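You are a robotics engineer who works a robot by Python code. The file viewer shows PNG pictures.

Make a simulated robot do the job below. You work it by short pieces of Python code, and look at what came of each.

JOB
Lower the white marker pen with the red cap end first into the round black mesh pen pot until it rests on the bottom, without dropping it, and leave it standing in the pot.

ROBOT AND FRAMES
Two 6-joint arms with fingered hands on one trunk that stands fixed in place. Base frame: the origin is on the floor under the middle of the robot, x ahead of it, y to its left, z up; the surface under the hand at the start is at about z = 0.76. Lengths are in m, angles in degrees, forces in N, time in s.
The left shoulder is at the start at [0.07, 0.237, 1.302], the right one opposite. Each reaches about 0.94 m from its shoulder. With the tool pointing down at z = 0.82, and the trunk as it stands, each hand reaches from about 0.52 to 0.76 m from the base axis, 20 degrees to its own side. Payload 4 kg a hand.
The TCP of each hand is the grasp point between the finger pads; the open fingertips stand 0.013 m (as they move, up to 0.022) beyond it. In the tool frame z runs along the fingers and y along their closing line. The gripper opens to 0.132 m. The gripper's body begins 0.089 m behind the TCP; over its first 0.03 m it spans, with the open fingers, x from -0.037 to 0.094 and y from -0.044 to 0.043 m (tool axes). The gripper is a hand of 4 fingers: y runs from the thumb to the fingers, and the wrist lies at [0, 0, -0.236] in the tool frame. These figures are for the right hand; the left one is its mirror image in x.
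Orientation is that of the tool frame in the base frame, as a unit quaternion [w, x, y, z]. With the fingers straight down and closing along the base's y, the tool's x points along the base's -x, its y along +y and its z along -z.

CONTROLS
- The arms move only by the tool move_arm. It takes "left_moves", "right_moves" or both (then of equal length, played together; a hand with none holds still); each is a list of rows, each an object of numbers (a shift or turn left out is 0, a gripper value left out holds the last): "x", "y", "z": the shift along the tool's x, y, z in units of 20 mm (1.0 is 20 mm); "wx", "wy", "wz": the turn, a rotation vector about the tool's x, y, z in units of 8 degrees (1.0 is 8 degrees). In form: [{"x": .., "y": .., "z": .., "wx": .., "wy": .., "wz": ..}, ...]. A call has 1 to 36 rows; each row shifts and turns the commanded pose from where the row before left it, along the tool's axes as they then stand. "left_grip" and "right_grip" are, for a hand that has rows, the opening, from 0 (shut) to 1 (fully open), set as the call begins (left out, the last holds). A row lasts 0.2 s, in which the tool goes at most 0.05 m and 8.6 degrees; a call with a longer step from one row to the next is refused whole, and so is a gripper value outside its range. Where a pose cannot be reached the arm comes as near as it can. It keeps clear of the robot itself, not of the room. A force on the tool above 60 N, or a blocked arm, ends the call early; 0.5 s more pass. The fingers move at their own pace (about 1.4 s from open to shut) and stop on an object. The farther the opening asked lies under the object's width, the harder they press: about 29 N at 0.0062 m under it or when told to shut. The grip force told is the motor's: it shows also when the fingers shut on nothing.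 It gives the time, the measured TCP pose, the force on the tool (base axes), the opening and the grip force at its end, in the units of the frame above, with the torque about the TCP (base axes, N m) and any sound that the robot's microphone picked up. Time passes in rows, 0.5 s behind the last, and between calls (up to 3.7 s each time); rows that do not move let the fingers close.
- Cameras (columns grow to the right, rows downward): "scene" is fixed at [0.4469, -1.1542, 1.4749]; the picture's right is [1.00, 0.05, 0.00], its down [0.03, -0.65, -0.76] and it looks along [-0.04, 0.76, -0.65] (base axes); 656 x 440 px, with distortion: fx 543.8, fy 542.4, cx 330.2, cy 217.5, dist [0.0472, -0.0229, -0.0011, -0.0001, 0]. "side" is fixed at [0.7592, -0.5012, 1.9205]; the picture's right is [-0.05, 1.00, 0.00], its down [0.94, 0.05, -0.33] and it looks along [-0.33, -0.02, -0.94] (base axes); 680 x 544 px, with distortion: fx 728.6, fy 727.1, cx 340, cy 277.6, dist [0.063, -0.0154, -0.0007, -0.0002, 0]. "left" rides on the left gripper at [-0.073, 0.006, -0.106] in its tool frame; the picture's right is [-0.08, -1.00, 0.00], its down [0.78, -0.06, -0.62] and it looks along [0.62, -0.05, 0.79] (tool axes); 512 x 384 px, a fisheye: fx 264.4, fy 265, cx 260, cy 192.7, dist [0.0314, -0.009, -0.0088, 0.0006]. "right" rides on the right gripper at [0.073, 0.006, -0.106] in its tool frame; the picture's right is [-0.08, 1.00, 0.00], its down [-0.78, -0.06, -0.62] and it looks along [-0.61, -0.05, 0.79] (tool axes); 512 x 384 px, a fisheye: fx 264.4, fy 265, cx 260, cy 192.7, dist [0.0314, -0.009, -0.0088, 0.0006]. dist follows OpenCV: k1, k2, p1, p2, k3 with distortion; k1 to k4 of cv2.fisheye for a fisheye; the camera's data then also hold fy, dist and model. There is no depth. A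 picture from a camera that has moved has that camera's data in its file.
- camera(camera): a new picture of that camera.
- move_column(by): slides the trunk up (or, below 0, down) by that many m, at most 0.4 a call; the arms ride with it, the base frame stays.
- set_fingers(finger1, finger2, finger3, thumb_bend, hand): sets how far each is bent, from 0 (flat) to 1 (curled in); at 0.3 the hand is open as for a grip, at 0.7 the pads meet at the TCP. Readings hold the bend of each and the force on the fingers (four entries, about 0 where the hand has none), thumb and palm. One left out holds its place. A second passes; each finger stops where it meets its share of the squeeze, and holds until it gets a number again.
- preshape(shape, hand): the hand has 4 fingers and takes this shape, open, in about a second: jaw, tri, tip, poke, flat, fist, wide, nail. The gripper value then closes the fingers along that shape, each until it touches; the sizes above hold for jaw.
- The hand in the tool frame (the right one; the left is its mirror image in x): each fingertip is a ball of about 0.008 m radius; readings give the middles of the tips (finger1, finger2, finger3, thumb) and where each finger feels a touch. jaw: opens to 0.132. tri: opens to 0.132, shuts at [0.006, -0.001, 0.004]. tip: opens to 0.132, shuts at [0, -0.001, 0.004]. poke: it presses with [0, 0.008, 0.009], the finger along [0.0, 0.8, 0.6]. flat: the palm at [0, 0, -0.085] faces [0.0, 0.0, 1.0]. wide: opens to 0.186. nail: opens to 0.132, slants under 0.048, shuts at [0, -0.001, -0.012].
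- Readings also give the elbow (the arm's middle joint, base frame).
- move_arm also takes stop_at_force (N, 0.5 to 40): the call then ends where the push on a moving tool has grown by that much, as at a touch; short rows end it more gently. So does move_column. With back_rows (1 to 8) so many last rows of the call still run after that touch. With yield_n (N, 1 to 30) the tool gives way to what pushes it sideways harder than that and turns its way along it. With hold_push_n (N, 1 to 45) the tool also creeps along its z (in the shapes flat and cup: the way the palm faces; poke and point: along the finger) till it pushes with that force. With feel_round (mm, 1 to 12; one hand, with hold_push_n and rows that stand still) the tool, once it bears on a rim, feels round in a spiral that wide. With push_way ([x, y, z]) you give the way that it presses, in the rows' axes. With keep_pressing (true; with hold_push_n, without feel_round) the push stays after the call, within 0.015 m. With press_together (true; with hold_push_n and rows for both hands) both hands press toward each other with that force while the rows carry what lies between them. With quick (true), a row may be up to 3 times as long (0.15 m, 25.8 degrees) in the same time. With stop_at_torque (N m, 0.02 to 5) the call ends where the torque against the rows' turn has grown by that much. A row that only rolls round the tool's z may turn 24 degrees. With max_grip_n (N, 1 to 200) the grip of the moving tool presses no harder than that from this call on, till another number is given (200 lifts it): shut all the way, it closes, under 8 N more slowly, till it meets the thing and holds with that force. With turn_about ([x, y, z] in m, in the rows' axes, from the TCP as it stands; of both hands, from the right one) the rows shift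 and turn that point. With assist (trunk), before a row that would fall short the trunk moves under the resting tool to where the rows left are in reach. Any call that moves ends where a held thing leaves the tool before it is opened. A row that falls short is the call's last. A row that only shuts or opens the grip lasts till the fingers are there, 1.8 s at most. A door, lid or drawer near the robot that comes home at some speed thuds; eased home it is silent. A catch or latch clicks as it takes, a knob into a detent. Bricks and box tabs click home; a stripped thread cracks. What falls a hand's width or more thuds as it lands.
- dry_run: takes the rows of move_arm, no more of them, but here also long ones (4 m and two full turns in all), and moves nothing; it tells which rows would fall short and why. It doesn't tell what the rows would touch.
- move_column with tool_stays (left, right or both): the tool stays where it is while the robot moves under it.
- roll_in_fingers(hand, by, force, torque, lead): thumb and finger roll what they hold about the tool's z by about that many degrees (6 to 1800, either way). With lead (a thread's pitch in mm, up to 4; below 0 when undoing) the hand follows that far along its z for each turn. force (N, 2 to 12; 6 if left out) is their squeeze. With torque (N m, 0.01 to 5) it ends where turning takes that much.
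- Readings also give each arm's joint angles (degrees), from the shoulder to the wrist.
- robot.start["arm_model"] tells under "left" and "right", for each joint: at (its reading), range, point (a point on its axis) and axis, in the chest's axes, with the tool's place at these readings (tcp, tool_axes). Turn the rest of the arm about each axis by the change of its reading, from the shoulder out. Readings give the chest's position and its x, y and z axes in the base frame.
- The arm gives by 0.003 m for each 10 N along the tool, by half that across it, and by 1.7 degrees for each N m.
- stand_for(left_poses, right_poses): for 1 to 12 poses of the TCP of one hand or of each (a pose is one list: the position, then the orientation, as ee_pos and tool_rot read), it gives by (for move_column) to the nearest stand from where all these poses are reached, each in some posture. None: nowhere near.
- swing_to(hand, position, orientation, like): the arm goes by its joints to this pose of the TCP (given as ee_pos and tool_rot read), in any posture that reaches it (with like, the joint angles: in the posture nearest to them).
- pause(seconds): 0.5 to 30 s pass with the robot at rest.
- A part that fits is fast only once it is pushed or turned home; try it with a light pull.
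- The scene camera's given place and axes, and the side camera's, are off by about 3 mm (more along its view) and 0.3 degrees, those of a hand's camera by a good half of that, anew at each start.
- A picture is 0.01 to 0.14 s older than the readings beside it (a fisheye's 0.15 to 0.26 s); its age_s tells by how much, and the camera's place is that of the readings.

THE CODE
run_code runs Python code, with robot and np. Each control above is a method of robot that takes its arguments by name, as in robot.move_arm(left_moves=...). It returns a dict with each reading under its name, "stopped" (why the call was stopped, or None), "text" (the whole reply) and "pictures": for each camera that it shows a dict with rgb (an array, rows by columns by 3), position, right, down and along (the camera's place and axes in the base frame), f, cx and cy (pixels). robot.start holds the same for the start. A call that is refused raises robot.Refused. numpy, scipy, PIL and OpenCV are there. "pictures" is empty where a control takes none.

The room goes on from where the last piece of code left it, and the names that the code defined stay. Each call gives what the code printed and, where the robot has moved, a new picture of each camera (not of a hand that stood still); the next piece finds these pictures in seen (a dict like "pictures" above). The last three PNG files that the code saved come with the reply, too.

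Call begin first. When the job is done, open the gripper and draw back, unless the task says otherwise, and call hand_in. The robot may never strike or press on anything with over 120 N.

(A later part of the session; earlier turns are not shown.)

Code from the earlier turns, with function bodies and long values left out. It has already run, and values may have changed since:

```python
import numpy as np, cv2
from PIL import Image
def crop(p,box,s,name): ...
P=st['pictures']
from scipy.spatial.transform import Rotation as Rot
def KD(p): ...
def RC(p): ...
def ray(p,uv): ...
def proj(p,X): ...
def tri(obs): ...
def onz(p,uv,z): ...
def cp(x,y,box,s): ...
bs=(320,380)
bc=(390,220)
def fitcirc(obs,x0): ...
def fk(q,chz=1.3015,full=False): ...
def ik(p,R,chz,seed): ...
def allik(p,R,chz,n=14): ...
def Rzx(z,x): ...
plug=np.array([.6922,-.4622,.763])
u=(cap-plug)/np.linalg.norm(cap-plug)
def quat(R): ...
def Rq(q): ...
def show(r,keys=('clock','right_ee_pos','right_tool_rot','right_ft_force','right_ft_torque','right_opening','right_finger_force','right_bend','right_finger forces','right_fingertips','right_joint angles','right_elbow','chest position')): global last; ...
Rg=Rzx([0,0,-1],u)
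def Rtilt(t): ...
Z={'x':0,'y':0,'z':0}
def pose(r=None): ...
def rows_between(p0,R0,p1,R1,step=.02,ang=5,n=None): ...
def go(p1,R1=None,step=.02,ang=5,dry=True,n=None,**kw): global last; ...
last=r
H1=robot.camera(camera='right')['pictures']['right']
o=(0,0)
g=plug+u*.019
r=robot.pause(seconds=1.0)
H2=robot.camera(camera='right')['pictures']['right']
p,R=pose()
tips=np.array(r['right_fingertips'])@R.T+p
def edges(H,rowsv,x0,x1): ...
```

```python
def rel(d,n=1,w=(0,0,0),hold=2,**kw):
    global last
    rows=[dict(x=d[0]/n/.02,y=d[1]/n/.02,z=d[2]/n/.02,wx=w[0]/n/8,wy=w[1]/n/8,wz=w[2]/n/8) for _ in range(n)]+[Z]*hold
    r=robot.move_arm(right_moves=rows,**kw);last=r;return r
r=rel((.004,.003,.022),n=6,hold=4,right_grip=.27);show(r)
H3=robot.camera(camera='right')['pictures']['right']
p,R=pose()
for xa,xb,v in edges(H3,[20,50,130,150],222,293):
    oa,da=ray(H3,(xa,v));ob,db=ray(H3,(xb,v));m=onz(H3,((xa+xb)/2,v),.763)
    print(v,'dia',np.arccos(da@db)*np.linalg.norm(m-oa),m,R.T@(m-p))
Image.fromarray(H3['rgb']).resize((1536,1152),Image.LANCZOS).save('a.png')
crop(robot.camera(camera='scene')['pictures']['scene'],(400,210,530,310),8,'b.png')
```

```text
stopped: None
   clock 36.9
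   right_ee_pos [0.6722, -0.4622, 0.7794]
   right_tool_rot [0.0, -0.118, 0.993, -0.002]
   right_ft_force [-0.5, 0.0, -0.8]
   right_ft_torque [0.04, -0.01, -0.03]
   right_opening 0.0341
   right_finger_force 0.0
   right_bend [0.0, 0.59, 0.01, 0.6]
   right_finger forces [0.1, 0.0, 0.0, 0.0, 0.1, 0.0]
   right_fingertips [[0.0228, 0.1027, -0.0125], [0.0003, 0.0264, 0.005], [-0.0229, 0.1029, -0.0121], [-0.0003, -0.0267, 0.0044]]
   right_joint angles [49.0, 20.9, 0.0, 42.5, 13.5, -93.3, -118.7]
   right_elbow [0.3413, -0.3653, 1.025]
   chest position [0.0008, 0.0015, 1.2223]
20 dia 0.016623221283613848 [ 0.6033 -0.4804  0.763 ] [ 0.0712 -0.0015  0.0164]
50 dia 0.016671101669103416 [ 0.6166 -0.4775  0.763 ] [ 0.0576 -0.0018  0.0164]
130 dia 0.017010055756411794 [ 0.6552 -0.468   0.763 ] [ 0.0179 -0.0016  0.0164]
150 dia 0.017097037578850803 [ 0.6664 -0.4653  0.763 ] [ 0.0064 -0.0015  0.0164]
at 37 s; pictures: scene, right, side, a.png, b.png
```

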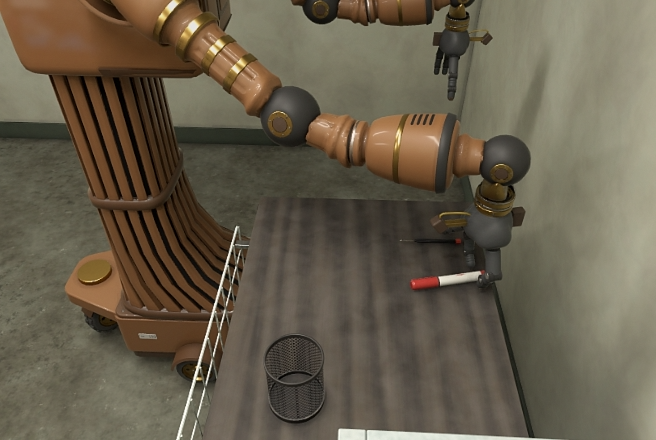

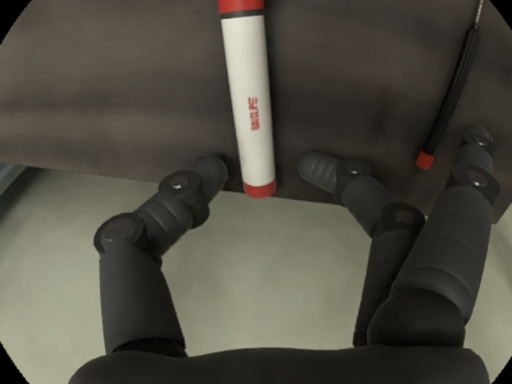

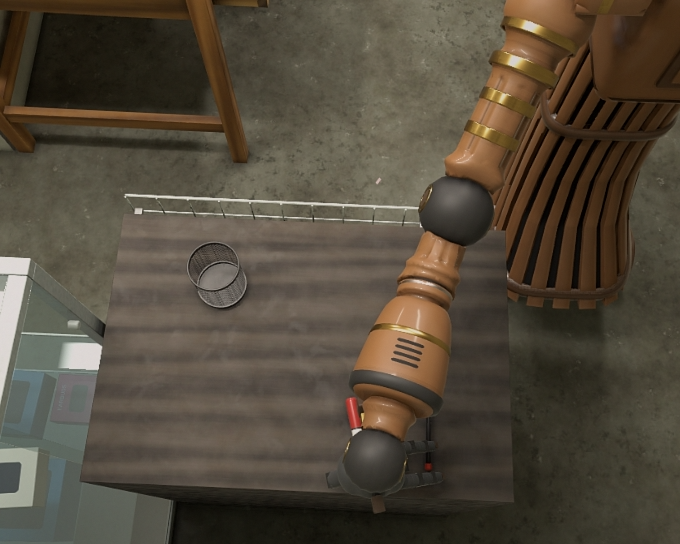

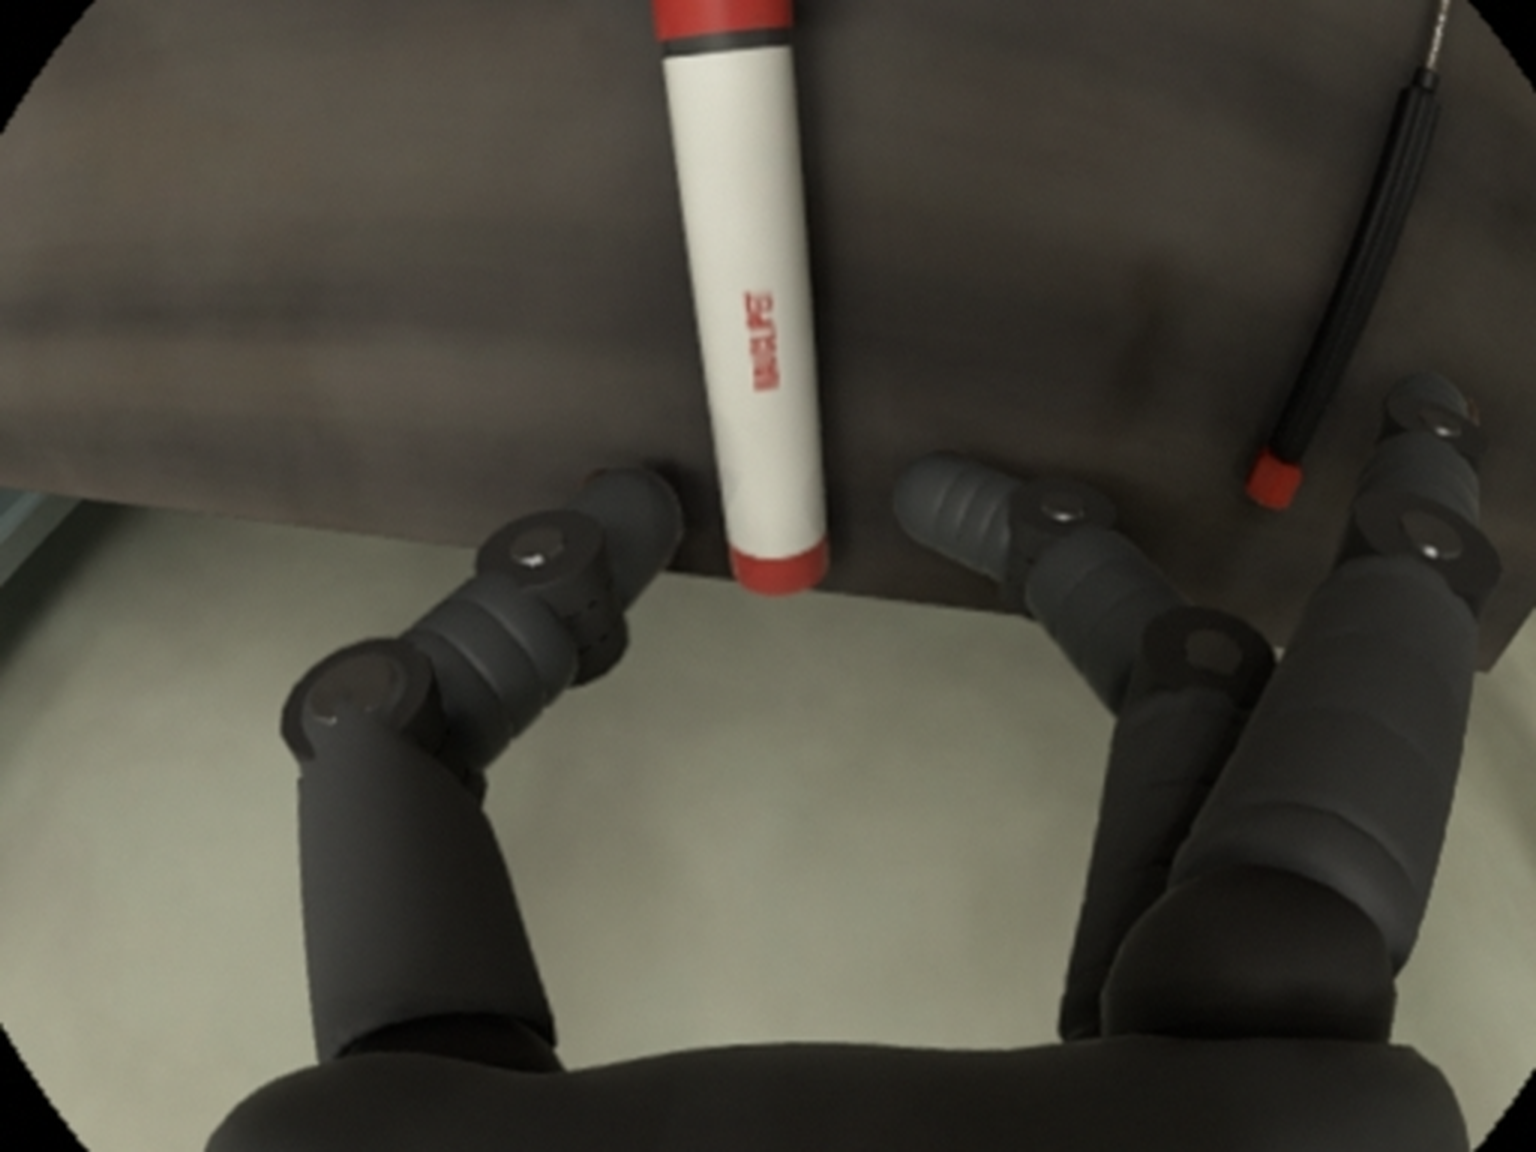

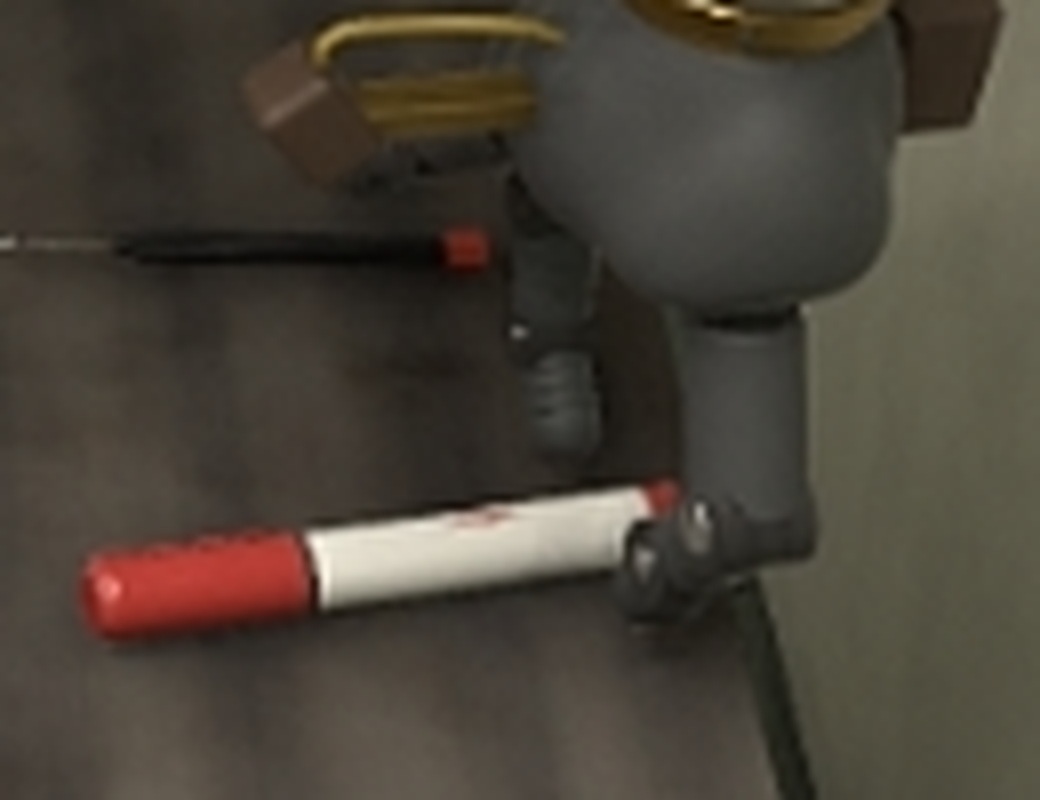

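```python
r=rel((-.001,-.002,.004),n=2,hold=2);show(r,('right_ee_pos','right_ft_force'))
r=rel((0,0,.014),n=20,hold=0,stop_at_force=2.5);show(r);print(r['text'][-500:])
r=robot.pause(seconds=1.0);show(r)
H3=robot.camera(camera='right')['pictures']['right']
Image.fromarray(H3['rgb']).resize((1536,1152),Image.LANCZOS).save('a.png')
```

```text
stopped: None
   right_ee_pos [0.6733, -0.4633, 0.7752]
   right_ft_force [-1.2, 0.1, 3.9]
stopped: stopped in row 3 (right hand): the force on the tool changed by as much as was asked; the commanded pose now lies on the row's line, as far along as the tool got
   clock 38.9
   right_ee_pos [0.6735, -0.4633, 0.7751]
   right_tool_rot [0.0, -0.117, 0.993, 0.001]
   right_ft_force [-0.8, 0.4, 1.9]
   right_ft_torque [0.02, -0.01, 0.0]
   right_opening 0.036
   right_finger_force 0.1
   right_bend [0.0, 0.59, 0.01, 0.59]
   right_finger forces [0.1, 1.6, 0.0, 0.1, 0.1, 0.0]
   right_fingertips [[0.0228, 0.1027, -0.0125], [0.0003, 0.0264, 0.005], [-0.0229, 0.1029, -0.0121], [-0.0002, -0.0281, 0.0028]]
   right_joint angles [49.7, 20.9, 0.0, 40.5, 13.3, -92.0, -119.1]
   right_elbow [0.343, -0.364, 1.0281]
   chest position [0.0004, -0.0007, 1.2215]
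 -, -]
right_joint angles: [49.7, 20.9, 0.0, 40.5, 13.3, -92.0, -119.1]
right_elbow: [0.343, -0.364, 1.0281]
right joints allow a turn about the tool's z of: [290.0, -50.0]
trunk travel left (down, up): [-0.704, 0.236]
chest position: [0.0004, -0.0007, 1.2215]
chest axes: [[1.0, 0.0, -0.0001], [0.0, 1.0, -0.0002], [0.0001, 0.0002, 1.0]]
stopped in row 3 (right hand): the force on the tool changed by as much as was asked; the commanded pose now lies on the row's line, as far along as the tool got
stopped: None
   clock 39.9
   right_ee_pos [0.6739, -0.4645, 0.7738]
   right_tool_rot [0.0, -0.117, 0.993, 0.001]
   right_ft_force [-0.7, -0.1, 1.3]
   right_ft_torque [0.02, 0.05, 0.03]
   right_opening 0.0363
   right_finger_force 0.0
   right_bend [0.0, 0.59, 0.01, 0.59]
   right_finger forces [0.2, 1.4, 0.0, 0.0, 0.0, 0.0]
   right_fingertips [[0.0228, 0.1027, -0.0125], [0.0003, 0.0264, 0.005], [-0.0229, 0.1029, -0.0121], [-0.0002, -0.0281, 0.0028]]
   right_joint angles [49.9, 20.9, 0.0, 40.2, 13.4, -91.9, -119.2]
   right_elbow [0.3448, -0.3622, 1.0296]
   chest position [0.0005, -0.0007, 1.2216]
at 40 s; pictures: scene, right, side, a.png
```

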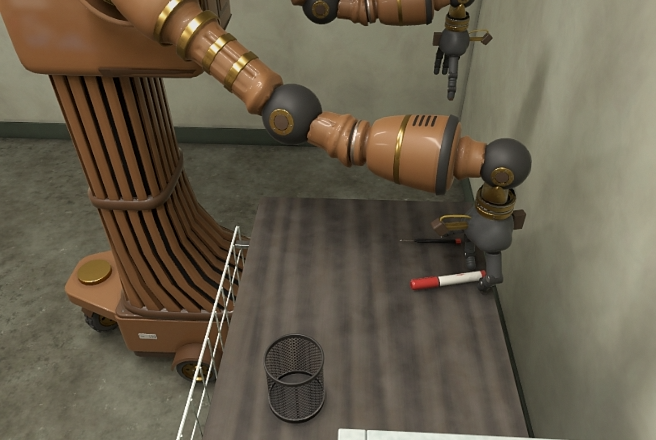

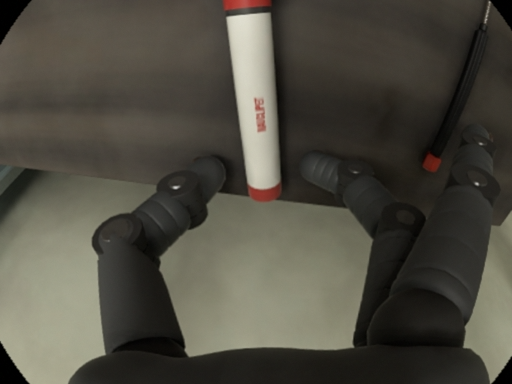

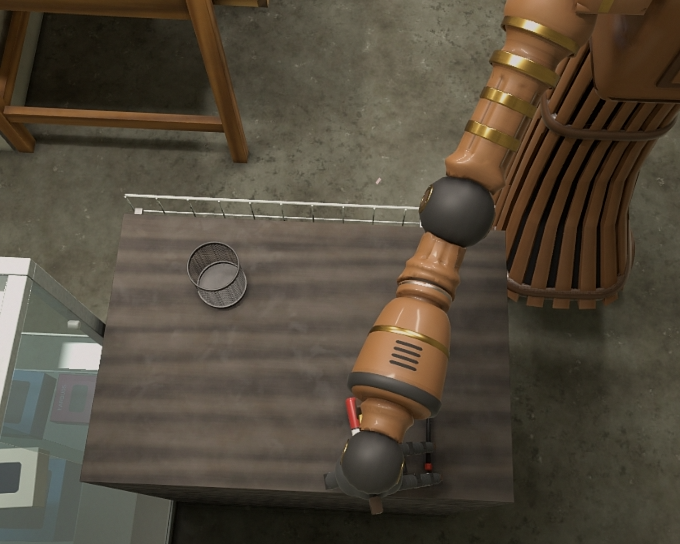

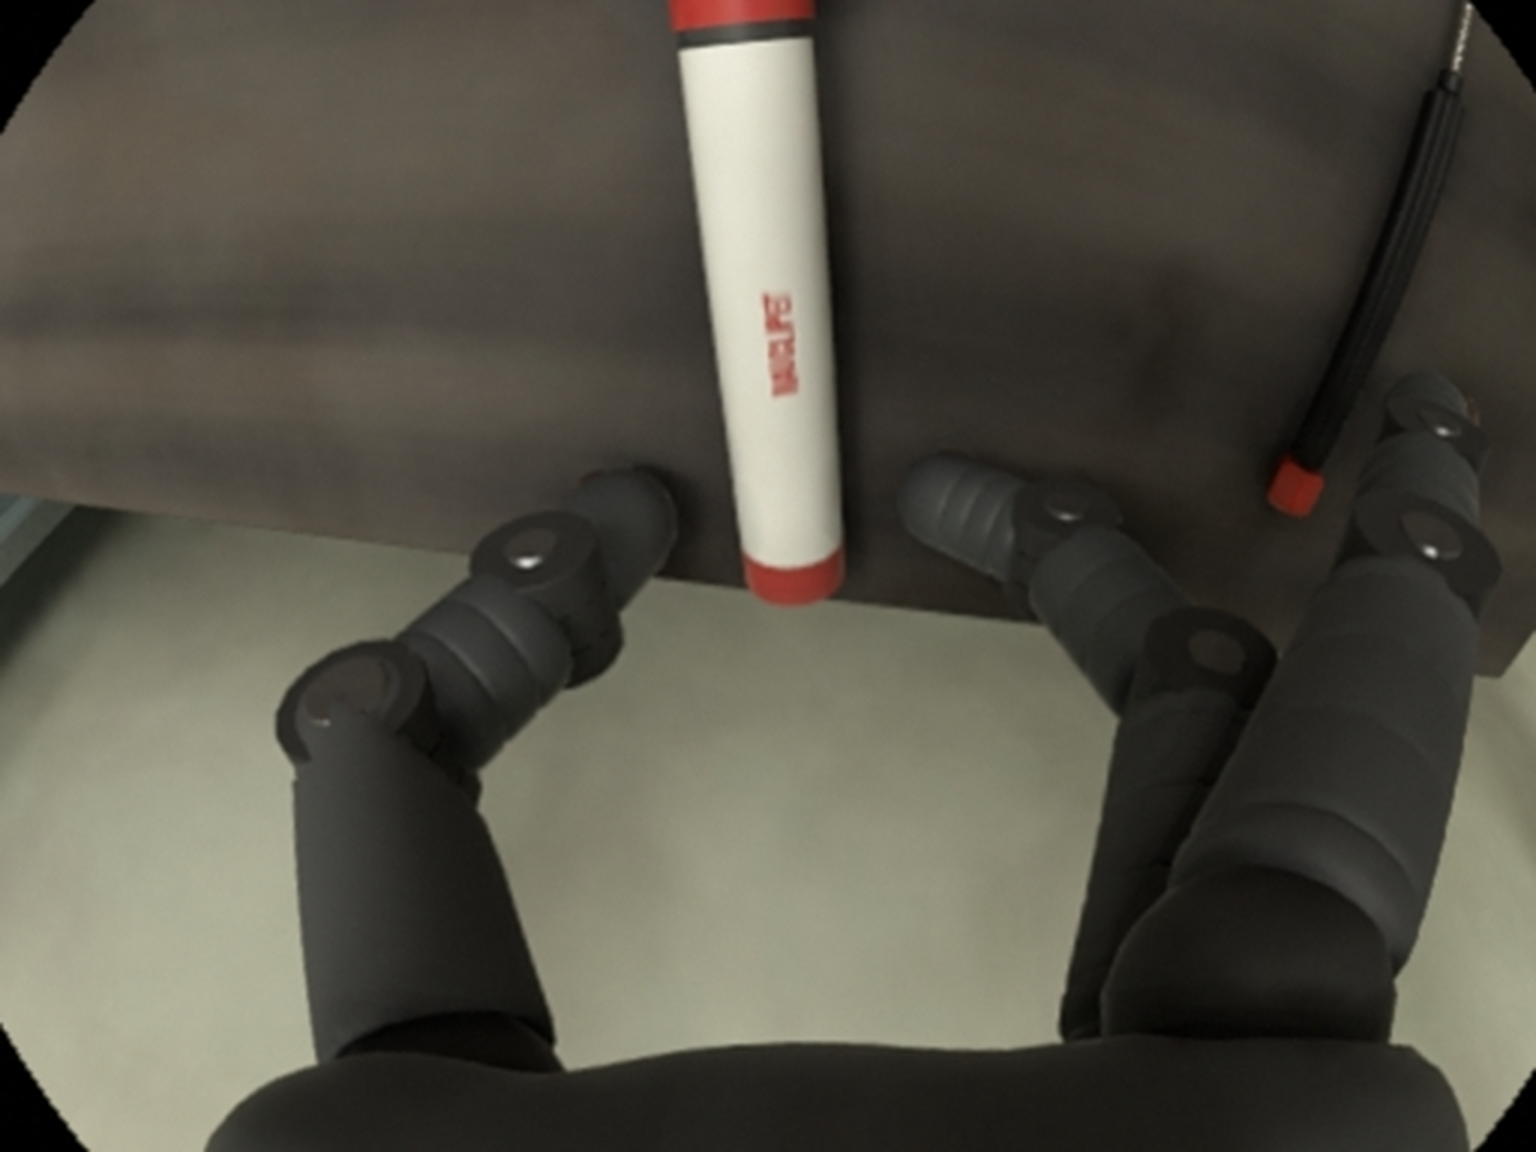

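```python
print([l for l in last['text'].split('\n') if 'right' in l and 'touch' in l])
r=robot.move_arm(right_moves=[Z]*8,right_grip=0.0,max_grip_n=6);last=r;print('\n'.join(l for l in r['text'].split('\n') if not l.startswith('left')))
H4=robot.camera(camera='right')['pictures']['right']
Image.fromarray(H4['rgb']).resize((1536,1152),Image.LANCZOS).save('a.png')
```

```text
['right_touch: [-, [-0.0002, 0.0269, 0.0151], -, -]']
clock: 42.4
right_ee_pos: [0.674, -0.4648, 0.7735]
right_tool_rot: [0.0, -0.117, 0.993, 0.0]
right_ft_force: [-1.0, -0.3, 0.8]
right_mean force: [-0.13, 0.05, 1.2]
right_ft_torque: [-0.01, 0.01, 0.01]
right_opening: 0.014
right_finger_force: 5.9
right_shape: tip
right_bend: [0.17, 0.66, 0.22, 0.66]
right_finger forces: [0.1, 4.9, 0.1, 0.0, 6.1, 0.1]
right_fingertips: [[0.0236, 0.0859, 0.0011], [0.0004, 0.014, 0.0046], [-0.022, 0.0823, 0.0024], [0.0002, -0.016, 0.0035]]
right_touch: [-, [0.0004, 0.0077, 0.0045], -, [-0.0006, -0.0098, 0.0056]]
right_joint angles: [49.8, 20.9, 0.0, 40.3, 13.2, -91.9, -119.2]
right_elbow: [0.3448, -0.3622, 1.0296]
right joints allow a turn about the tool's z of: [290.0, -50.0]
trunk travel left (down, up): [-0.704, 0.236]
chest position: [0.0005, -0.0009, 1.2216]
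chest axes: [[1.0, 0.0, -0.0003], [0.0, 1.0, 0.0], [0.0003, 0.0, 1.0]]
at 42 s; pictures: scene, right, side, a.png
```

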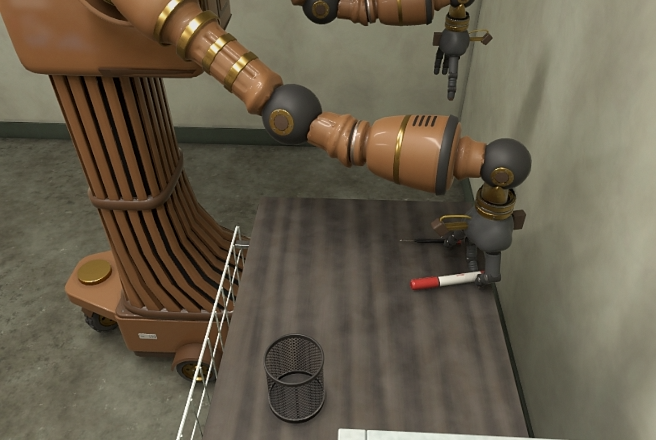

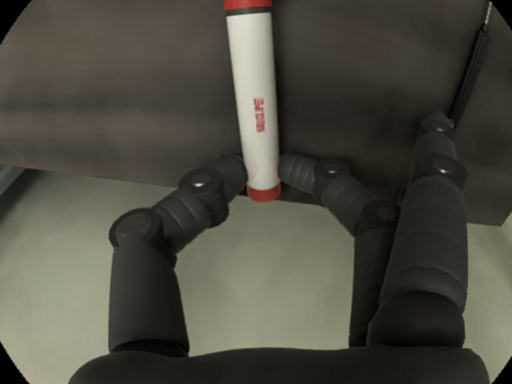

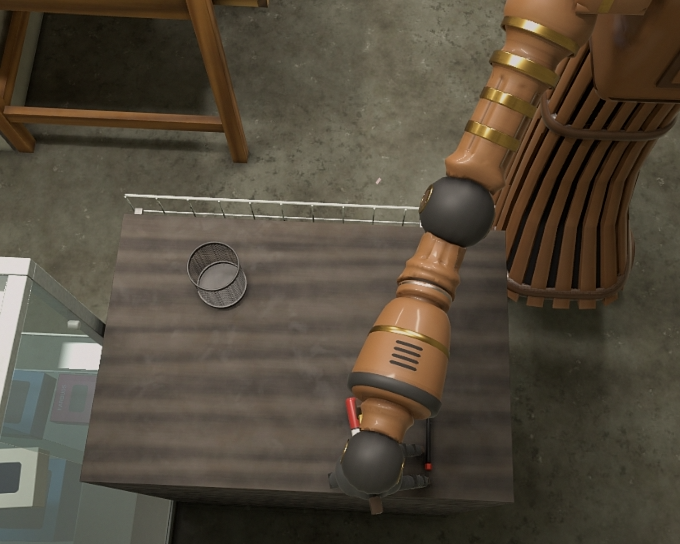

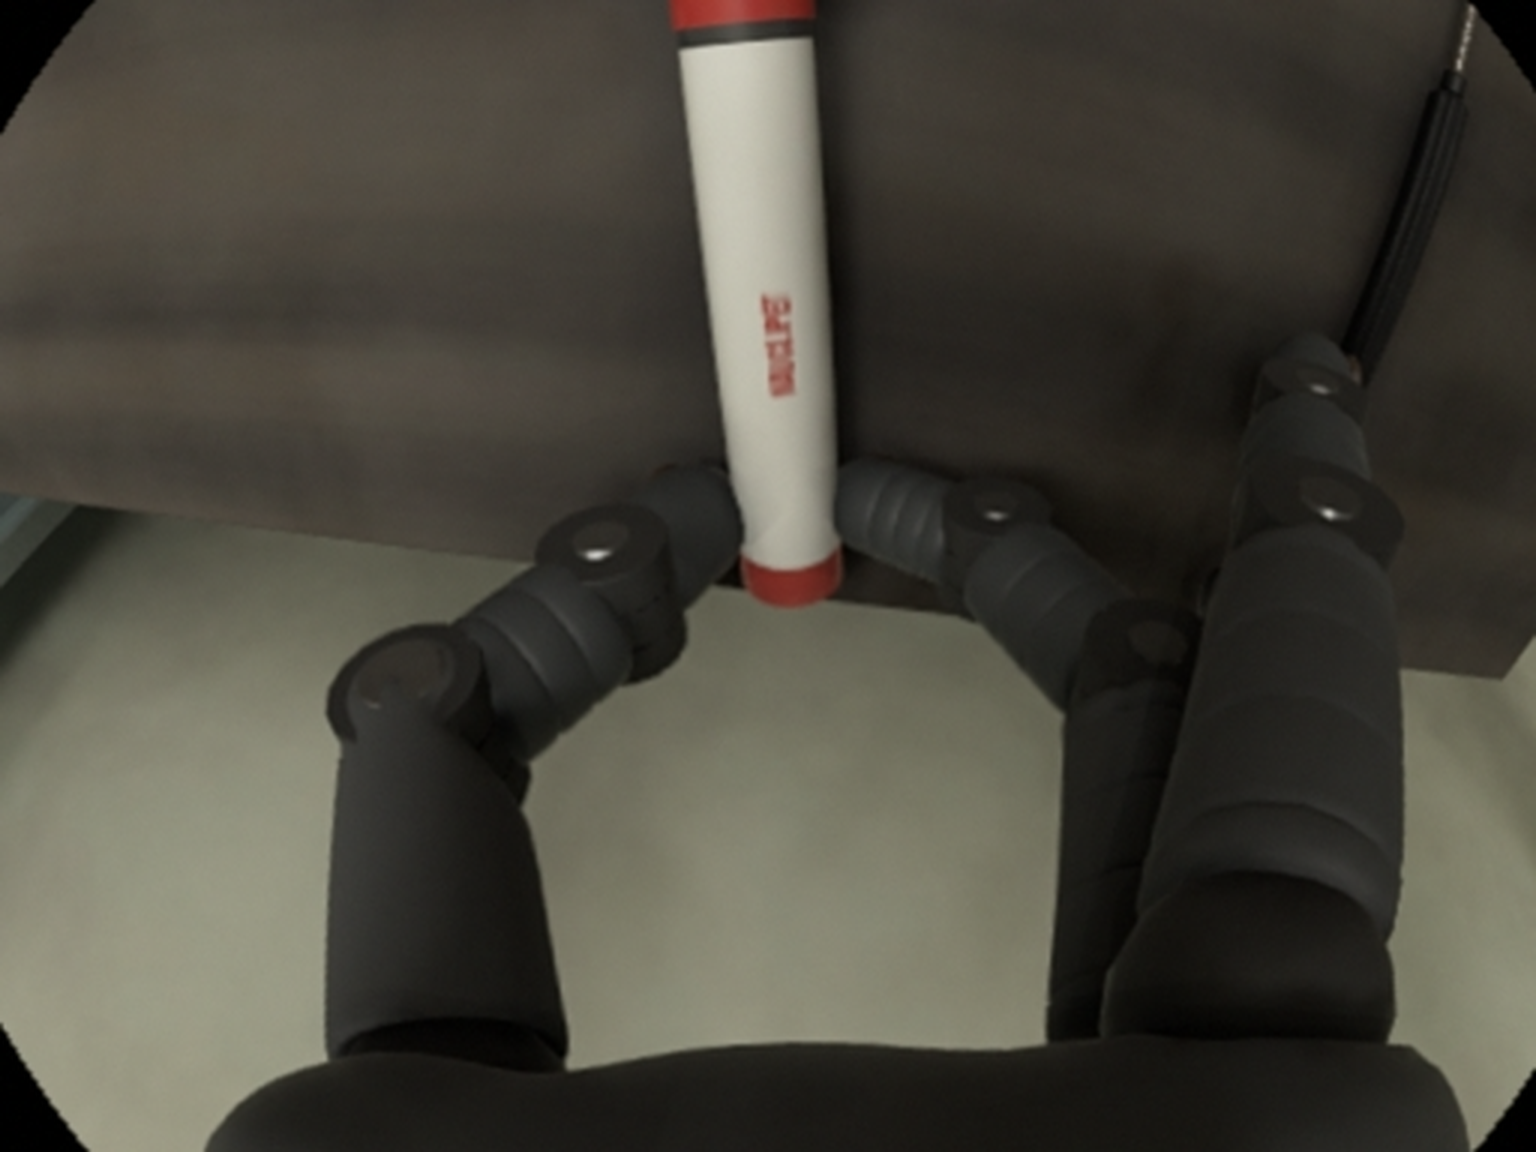

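```python
def txt(r):
    global last
    last=r
    keep=('clock','right_ee','right_tool','right_ft','right_mean','right_open','right_finger','right_touch','right_joint','chest position','stopped','sound','The','the')
    print('\n'.join(l for l in r['text'].split('\n') if not l.startswith(('left','trunk','chest axes','right_shape','right joints','right_bend','right_elbow'))))
r=robot.move_arm(right_moves=[Z]*4,right_grip=0.0,max_grip_n=14);txt(r)
if r['right_opening']>.009:
    r=rel((0,0,-.012),n=6,hold=3);txt(r)
H5=robot.camera(camera='right')['pictures']['right']
Image.fromarray(H5['rgb']).resize((1536,1152),Image.LANCZOS).save('a.png')
crop(robot.camera(camera='scene')['pictures']['scene'],(390,210,520,310),8,'b.png')
```

```text
clock: 43.2
right_ee_pos: [0.674, -0.4648, 0.7734]
right_tool_rot: [0.0, -0.117, 0.993, 0.0]
right_ft_force: [-0.3, -0.1, 0.4]
right_mean force: [-0.22, -0.61, 1.32]
right_ft_torque: [0.0, 0.02, 0.03]
right_opening: 0.0133
right_finger_force: 13.7
right_finger forces: [0.0, 12.1, 0.0, 0.0, 13.0, 0.0]
right_fingertips: [[0.0233, 0.0873, 0.0005], [0.0004, 0.014, 0.0046], [-0.0233, 0.0782, 0.0034], [-0.0003, -0.0155, 0.0032]]
right_touch: [-, [0.0005, 0.0077, 0.0051], -, [-0.0004, -0.0089, 0.0051]]
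right_joint angles: [49.8, 20.9, 0.0, 40.3, 13.3, -91.9, -119.2]
chest position: [0.0006, -0.0009, 1.2216]
clock: 45.1
right_ee_pos: [0.6739, -0.4637, 0.7857]
right_tool_rot: [0.0, -0.117, 0.993, 0.0]
right_ft_force: [-0.5, 0.0, -0.1]
right_mean force: [0.3, -0.11, -0.08]
right_ft_torque: [0.02, -0.04, 0.04]
right_opening: 0.0133
right_finger_force: 14.0
right_finger forces: [0.0, 12.3, 0.1, 0.2, 12.0, 0.1]
right_fingertips: [[0.0233, 0.0873, 0.0005], [0.0004, 0.014, 0.0046], [-0.0233, 0.0782, 0.0034], [-0.0003, -0.0155, 0.0032]]
right_touch: [-, [-0.0002, 0.0087, 0.0048], -, [-0.0004, -0.0083, 0.0046]]
right_joint angles: [49.4, 21.1, 0.0, 42.9, 13.6, -94.1, -118.7]
chest position: [0.0007, -0.0009, 1.2216]
at 45 s; pictures: scene, right, side, a.png, b.png
```

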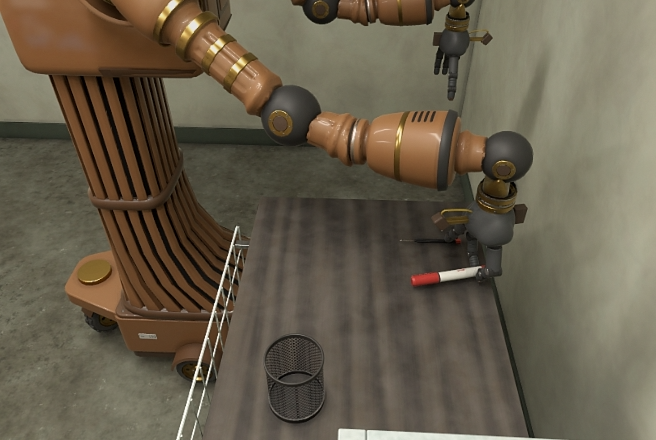

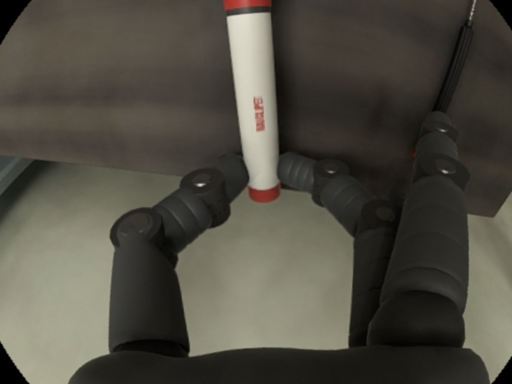

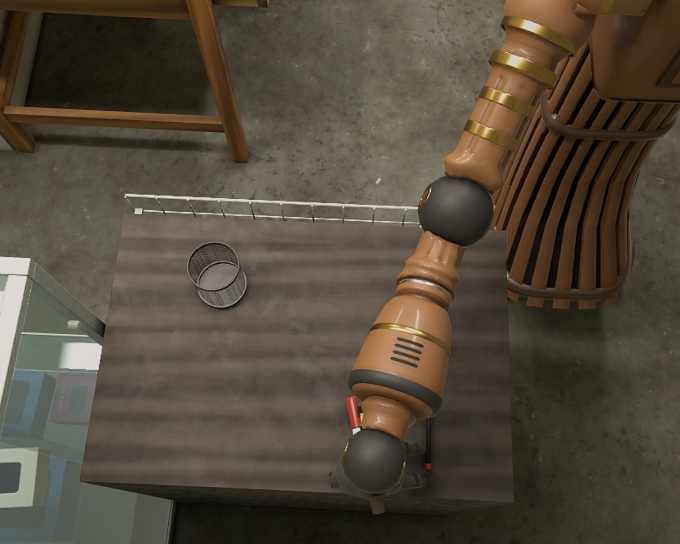

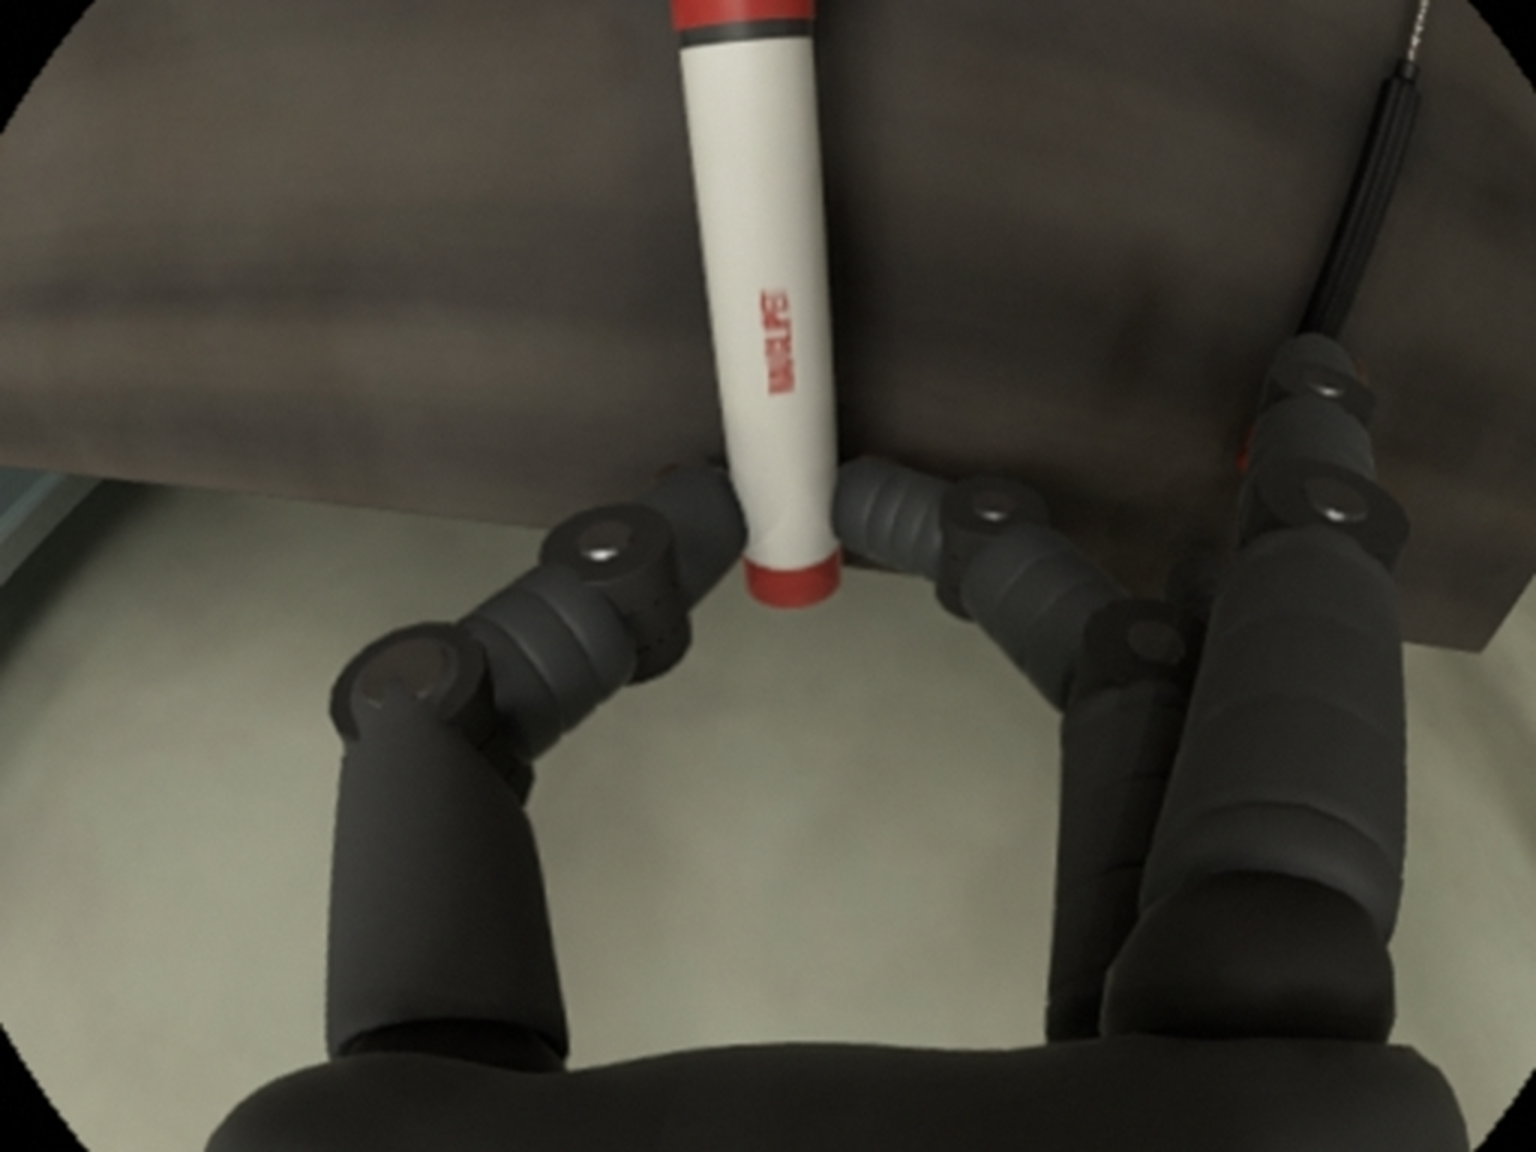

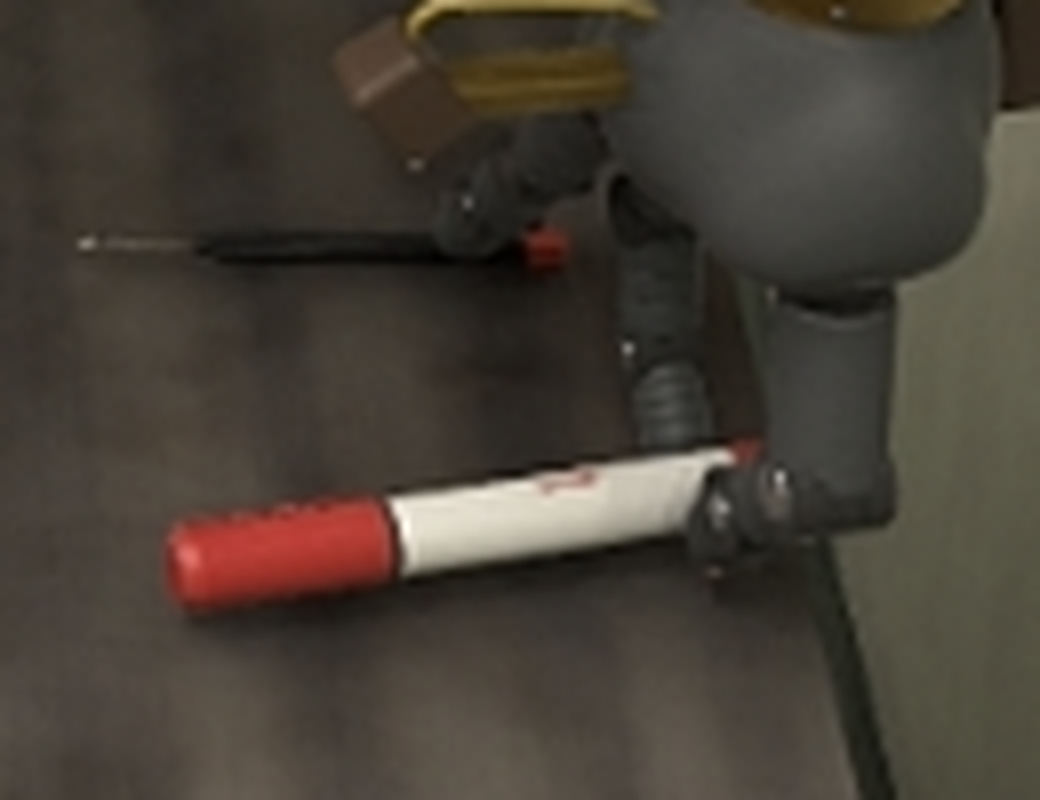

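```python
r=rel((0,0,-.03),n=6,hold=0)
r=robot.move_column(by=.10);txt(r)
def Rins(az,pit):
    a=np.radians(az);b=np.radians(pit)
    z=np.array([np.cos(a)*np.cos(b),np.sin(a)*np.cos(b),-np.sin(b)]);return Rzx(z,[0,0,-1])
def simpath(wps,chz,q,n=8,verbose=True):
    q=np.array(q,float);p0,R0=wps[0]
    for p1,R1 in wps[1:]:
        rv=Rot.from_matrix(R0.T@R1).as_rotvec()
        for i in range(1,n+1):
            pp=p0+(np.array(p1)-p0)*i/n;RR=R0@Rot.from_rotvec(rv*i/n).as_matrix()
            q,e=ik(pp,RR,chz,q);J=fk(q,chz,True)[2]
            if verbose and (i%2==0): print(np.round(q),'e',round(e,3),'elb',np.round(J[3],2),'wr',np.round(J[5],2),'cap',np.round(pp+RR@[.12,0,.008],3))
        p0,R0=np.array(p1),R1
    return q
p,R=pose()
for chz in [1.32,1.40]:
  for az in [-55,-75]:
    print(chz,az)
    pp=p+[0,0,chz-last['chest position'][2]]
    simpath([(pp,R),([.58,-.55,1.01],Rins(-15,45)),([.39,-.74,1.01],Rins(az,15)),([.39,-.74,.875],Rins(az,15))],chz,last['right_joint angles'],n=6)
```

```text
clock: 48.6
right_ee_pos: [0.6735, -0.4649, 0.9145]
right_tool_rot: [0.0, -0.117, 0.993, 0.0]
right_ft_force: [-0.4, 0.6, 0.1]
right_ft_torque: [-0.01, -0.03, -0.01]
right_opening: 0.0133
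right_finger_force: 13.5
right_finger forces: [0.0, 12.3, 0.1, 0.0, 12.0, 0.0]
right_fingertips: [[0.0233, 0.0873, 0.0005], [0.0004, 0.014, 0.0046], [-0.0233, 0.0782, 0.0034], [-0.0003, -0.0155, 0.0032]]
right_touch: [-, [0.0006, 0.0079, 0.0045], -, [0.0002, -0.0087, 0.005]]
right_joint angles: [49.5, 21.8, 0.0, 47.3, 14.1, -98.6, -118.2]
chest position: [0.0023, -0.0001, 1.3228]
1.32 -55
[  32.   32.    0.   77.   30.  -95. -102.] e 0.0 elb [ 0.26 -0.43  1.08] wr [ 0.58 -0.49  1.17] cap [ 0.529 -0.503  0.906]
[ 15.  47.   0.  95.  41. -79. -82.] e 0.0 elb [ 0.16 -0.5   1.09] wr [ 0.49 -0.5   1.18] cap [ 0.512 -0.515  0.91 ]
[ -8.  72.   0. 108.  41. -51. -47.] e 0.0 elb [ 0.08 -0.58  1.2 ] wr [ 0.42 -0.51  1.18] cap [ 0.504 -0.53   0.919]
[-32.  90.   0. 113.   9. -52.   6.] e 0.135 elb [ 0.1 -0.6  1.3] wr [ 0.38 -0.49  1.13] cap [ 0.46  -0.587  0.907]
[-44.  90.   0. 112. -10. -69.  31.] e 0.203 elb [ 0.09 -0.6   1.3 ] wr [ 0.33 -0.5   1.07] cap [ 0.418 -0.651  0.898]
[-53.  90.   0. 106. -18. -81.  49.] e 0.194 elb [ 0.09 -0.6   1.3 ] wr [ 0.29 -0.53  1.02] cap [ 0.377 -0.721  0.892]
[-58.  90.   0. 104. -20. -75.  54.] e 0.073 elb [ 0.09 -0.6   1.29] wr [ 0.27 -0.55  1.01] cap [ 0.377 -0.721  0.847]
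[-45.  71.   0.  99. -30. -63.  39.] e 0.0 elb [ 0.01 -0.58  1.22] wr [ 0.26 -0.55  0.98] cap [ 0.377 -0.721  0.802]
[-34.  56.   0.  92. -40. -54.  31.] e 0.0 elb [-0.02 -0.54  1.14] wr [ 0.26 -0.55  0.94] cap [ 0.377 -0.721  0.757]
1.32 -75
[  32.   32.    0.   77.   30.  -95. -102.] e 0.0 elb [ 0.26 -0.43  1.08] wr [ 0.58 -0.49  1.17] cap [ 0.529 -0.503  0.906]
[ 15.  47.   0.  95.  41. -79. -82.] e 0.0 elb [ 0.16 -0.5   1.09] wr [ 0.49 -0.5   1.18] cap [ 0.512 -0.515  0.91 ]
[ -8.  72.   0. 108.  41. -51. -47.] e 0.0 elb [ 0.08 -0.58  1.2 ] wr [ 0.42 -0.51  1.18] cap [ 0.504 -0.53   0.919]
[-30.  90.   0. 114.  12. -57.   7.] e 0.064 elb [ 0.1 -0.6  1.3] wr [ 0.38 -0.48  1.14] cap [ 0.462 -0.583  0.908]
[-38.  90.   0. 114.   1. -76.  27.] e 0.064 elb [ 0.09 -0.6   1.3 ] wr [ 0.35 -0.49  1.1 ] cap [ 0.423 -0.645  0.898]
[-44.  90.   0. 108.   1. -88.  42.] e 0.015 elb [ 0.09 -0.6   1.3 ] wr [ 0.33 -0.52  1.07] cap [ 0.384 -0.717  0.892]
[-29.  65.   0. 103. -17. -82.  22.] e 0.0 elb [ 0.02 -0.56  1.17] wr [ 0.33 -0.52  1.03] cap [ 0.384 -0.717  0.847]
[-23.  54.   0.  96. -27. -76.  17.] e 0.0 elb [ 0.01 -0.53  1.11] wr [ 0.33 -0.52  0.98] cap [ 0.384 -0.717  0.802]
[-19.  45.   0.  89. -35. -70.  16.] e 0.0 elb [ 0.02 -0.49  1.07] wr [ 0.33 -0.52  0.94] cap [ 0.384 -0.717  0.757]
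1.4 -55
[  31.   31.    0.   74.   29.  -92. -103.] e 0.0 elb [ 0.25 -0.42  1.15] wr [ 0.58 -0.49  1.23] cap [ 0.529 -0.503  0.959]
[ 12.  43.   0.  91.  38. -73. -84.] e 0.0 elb [ 0.16 -0.48  1.15] wr [ 0.49 -0.5   1.21] cap [ 0.512 -0.515  0.937]
[ -7.  56.   0. 101.  33. -49. -58.] e 0.0 elb [ 0.08 -0.53  1.2 ] wr [ 0.42 -0.51  1.18] cap [ 0.504 -0.53   0.919]
[-29.  73.   0. 106.   3. -42.  -6.] e 0.0 elb [ 0.05 -0.58  1.29] wr [ 0.35 -0.52  1.15] cap [ 0.46  -0.587  0.907]
[-49.  87.   0. 106. -19. -56.  37.] e 0.0 elb [ 0.07 -0.59  1.36] wr [ 0.3  -0.53  1.11] cap [ 0.418 -0.651  0.898]
[-49.  77.   0. 101. -28. -66.  43.] e 0.0 elb [ 0.03 -0.59  1.32] wr [ 0.26 -0.55  1.07] cap [ 0.377 -0.721  0.892]
[-36.  59.   0.  94. -38. -56.  32.] e 0.0 elb [-0.01 -0.54  1.23] wr [ 0.26 -0.55  1.03] cap [ 0.377 -0.721  0.847]
[-29.  49.   0.  85. -47. -49.  30.] e 0.0 elb [-0.02 -0.51  1.18] wr [ 0.26 -0.55  0.98] cap [ 0.377 -0.721  0.802]
[-23.  42.   0.  75. -57. -43.  33.] e 0.0 elb [-0.   -0.47  1.14] wr [ 0.26 -0.55  0.94] cap [ 0.377 -0.721  0.757]
1.4 -75
[  31.   31.    0.   74.   29.  -92. -103.] e 0.0 elb [ 0.25 -0.42  1.15] wr [ 0.58 -0.49  1.23] cap [ 0.529 -0.503  0.959]
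[ 12.  43.   0.  91.  38. -73. -84.] e 0.0 elb [ 0.16 -0.48  1.15] wr [ 0.49 -0.5   1.21] cap [ 0.512 -0.515  0.937]
[ -7.  56.   0. 101.  33. -49. -58.] e 0.0 elb [ 0.08 -0.53  1.2 ] wr [ 0.42 -0.51  1.18] cap [ 0.504 -0.53   0.919]
[-22.  64.   0. 107.   3. -52. -15.] e 0.0 elb [ 0.04 -0.56  1.24] wr [ 0.36 -0.5   1.15] cap [ 0.462 -0.583  0.908]
[-27.  62.   0. 106. -15. -66.   6.] e 0.0 elb [ 0.02 -0.55  1.23] wr [ 0.34 -0.5   1.11] cap [ 0.423 -0.645  0.898]
[-24.  56.   0.  98. -25. -78.  17.] e 0.0 elb [ 0.02 -0.53  1.2 ] wr [ 0.33 -0.52  1.07] cap [ 0.384 -0.717  0.892]
[-20.  47.   0.  91. -33. -72.  16.] e 0.0 elb [ 0.02 -0.5   1.16] wr [ 0.33 -0.52  1.03] cap [ 0.384 -0.717  0.847]
[-16.  40.   0.  82. -41. -66.  17.] e 0.0 elb [ 0.03 -0.47  1.13] wr [ 0.33 -0.52  0.98] cap [ 0.384 -0.717  0.802]
[-11.  35.   0.  72. -48. -60.  21.] e 0.0 elb [ 0.04 -0.44  1.11] wr [ 0.33 -0.52  0.94] cap [ 0.384 -0.717  0.757]
at 49 s; pictures: scene, right, left, side
```

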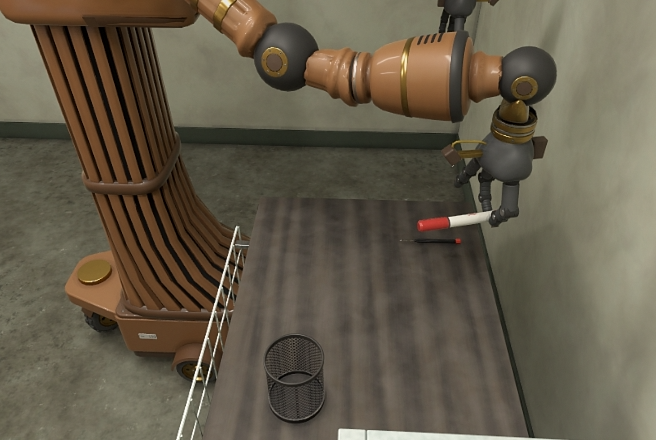

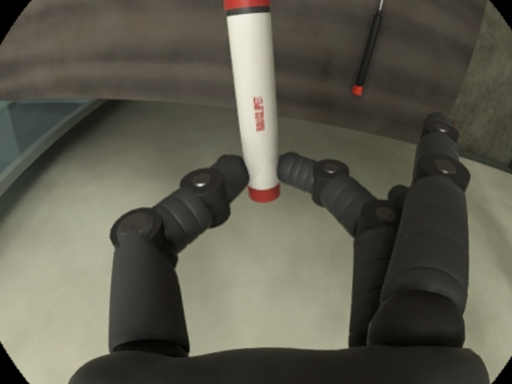

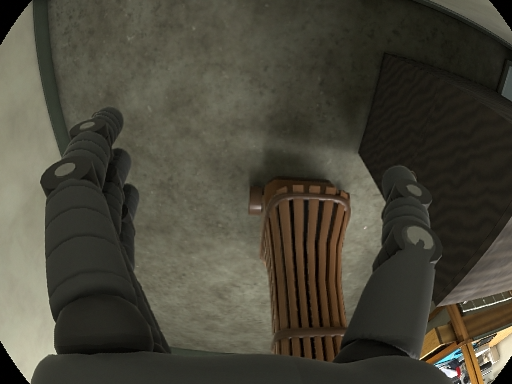

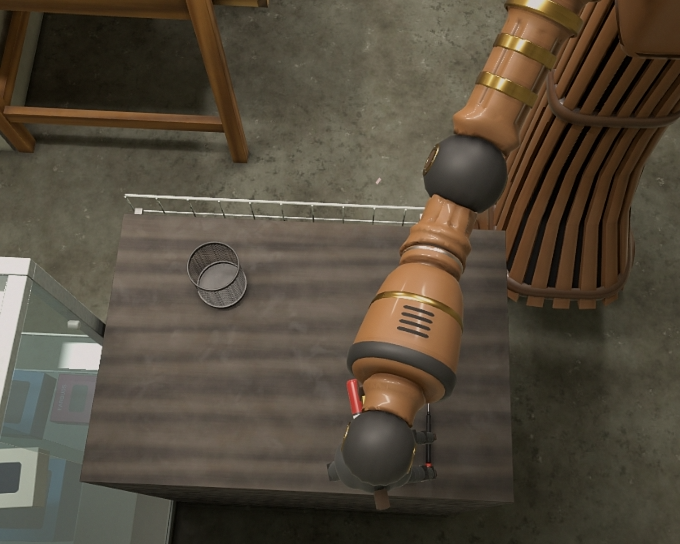

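```python
r=robot.move_column(by=.09);last=r
r=go([.58,-.55,1.02],Rins(-15,45),step=.01,ang=2.5);txt(r)
```

```text
dry: every row is in reach
right fingertips at the last pose, as now bent (base frame): [[0.585, -0.46, 1.006], [0.585, -0.536, 1.018], [0.616, -0.478, 1.036], [0.576, -0.563, 1.02]]
clock: 55.1
right_ee_pos: [0.5781, -0.5486, 1.0225]
right_tool_rot: [0.379, 0.123, 0.916, -0.049]
right_ft_force: [0.7, -0.1, -1.0]
right_ft_torque: [0.01, -0.02, 0.01]
right_opening: 0.0132
right_finger_force: 14.4
right_finger forces: [0.0, 11.5, 0.0, 0.0, 11.1, 0.1]
right_fingertips: [[0.0233, 0.0873, 0.0005], [0.0004, 0.014, 0.0046], [-0.0233, 0.0782, 0.0034], [-0.0003, -0.0155, 0.0032]]
right_touch: [-, [-0.0003, 0.0081, 0.0047], -, [0.0, -0.0084, 0.0053]]
right_joint angles: [-7.2, 57.0, 0.0, 101.7, 33.5, -49.4, -56.2]
chest position: [0.0005, -0.0003, 1.4085]
at 55 s; pictures: scene, right, left, side
```

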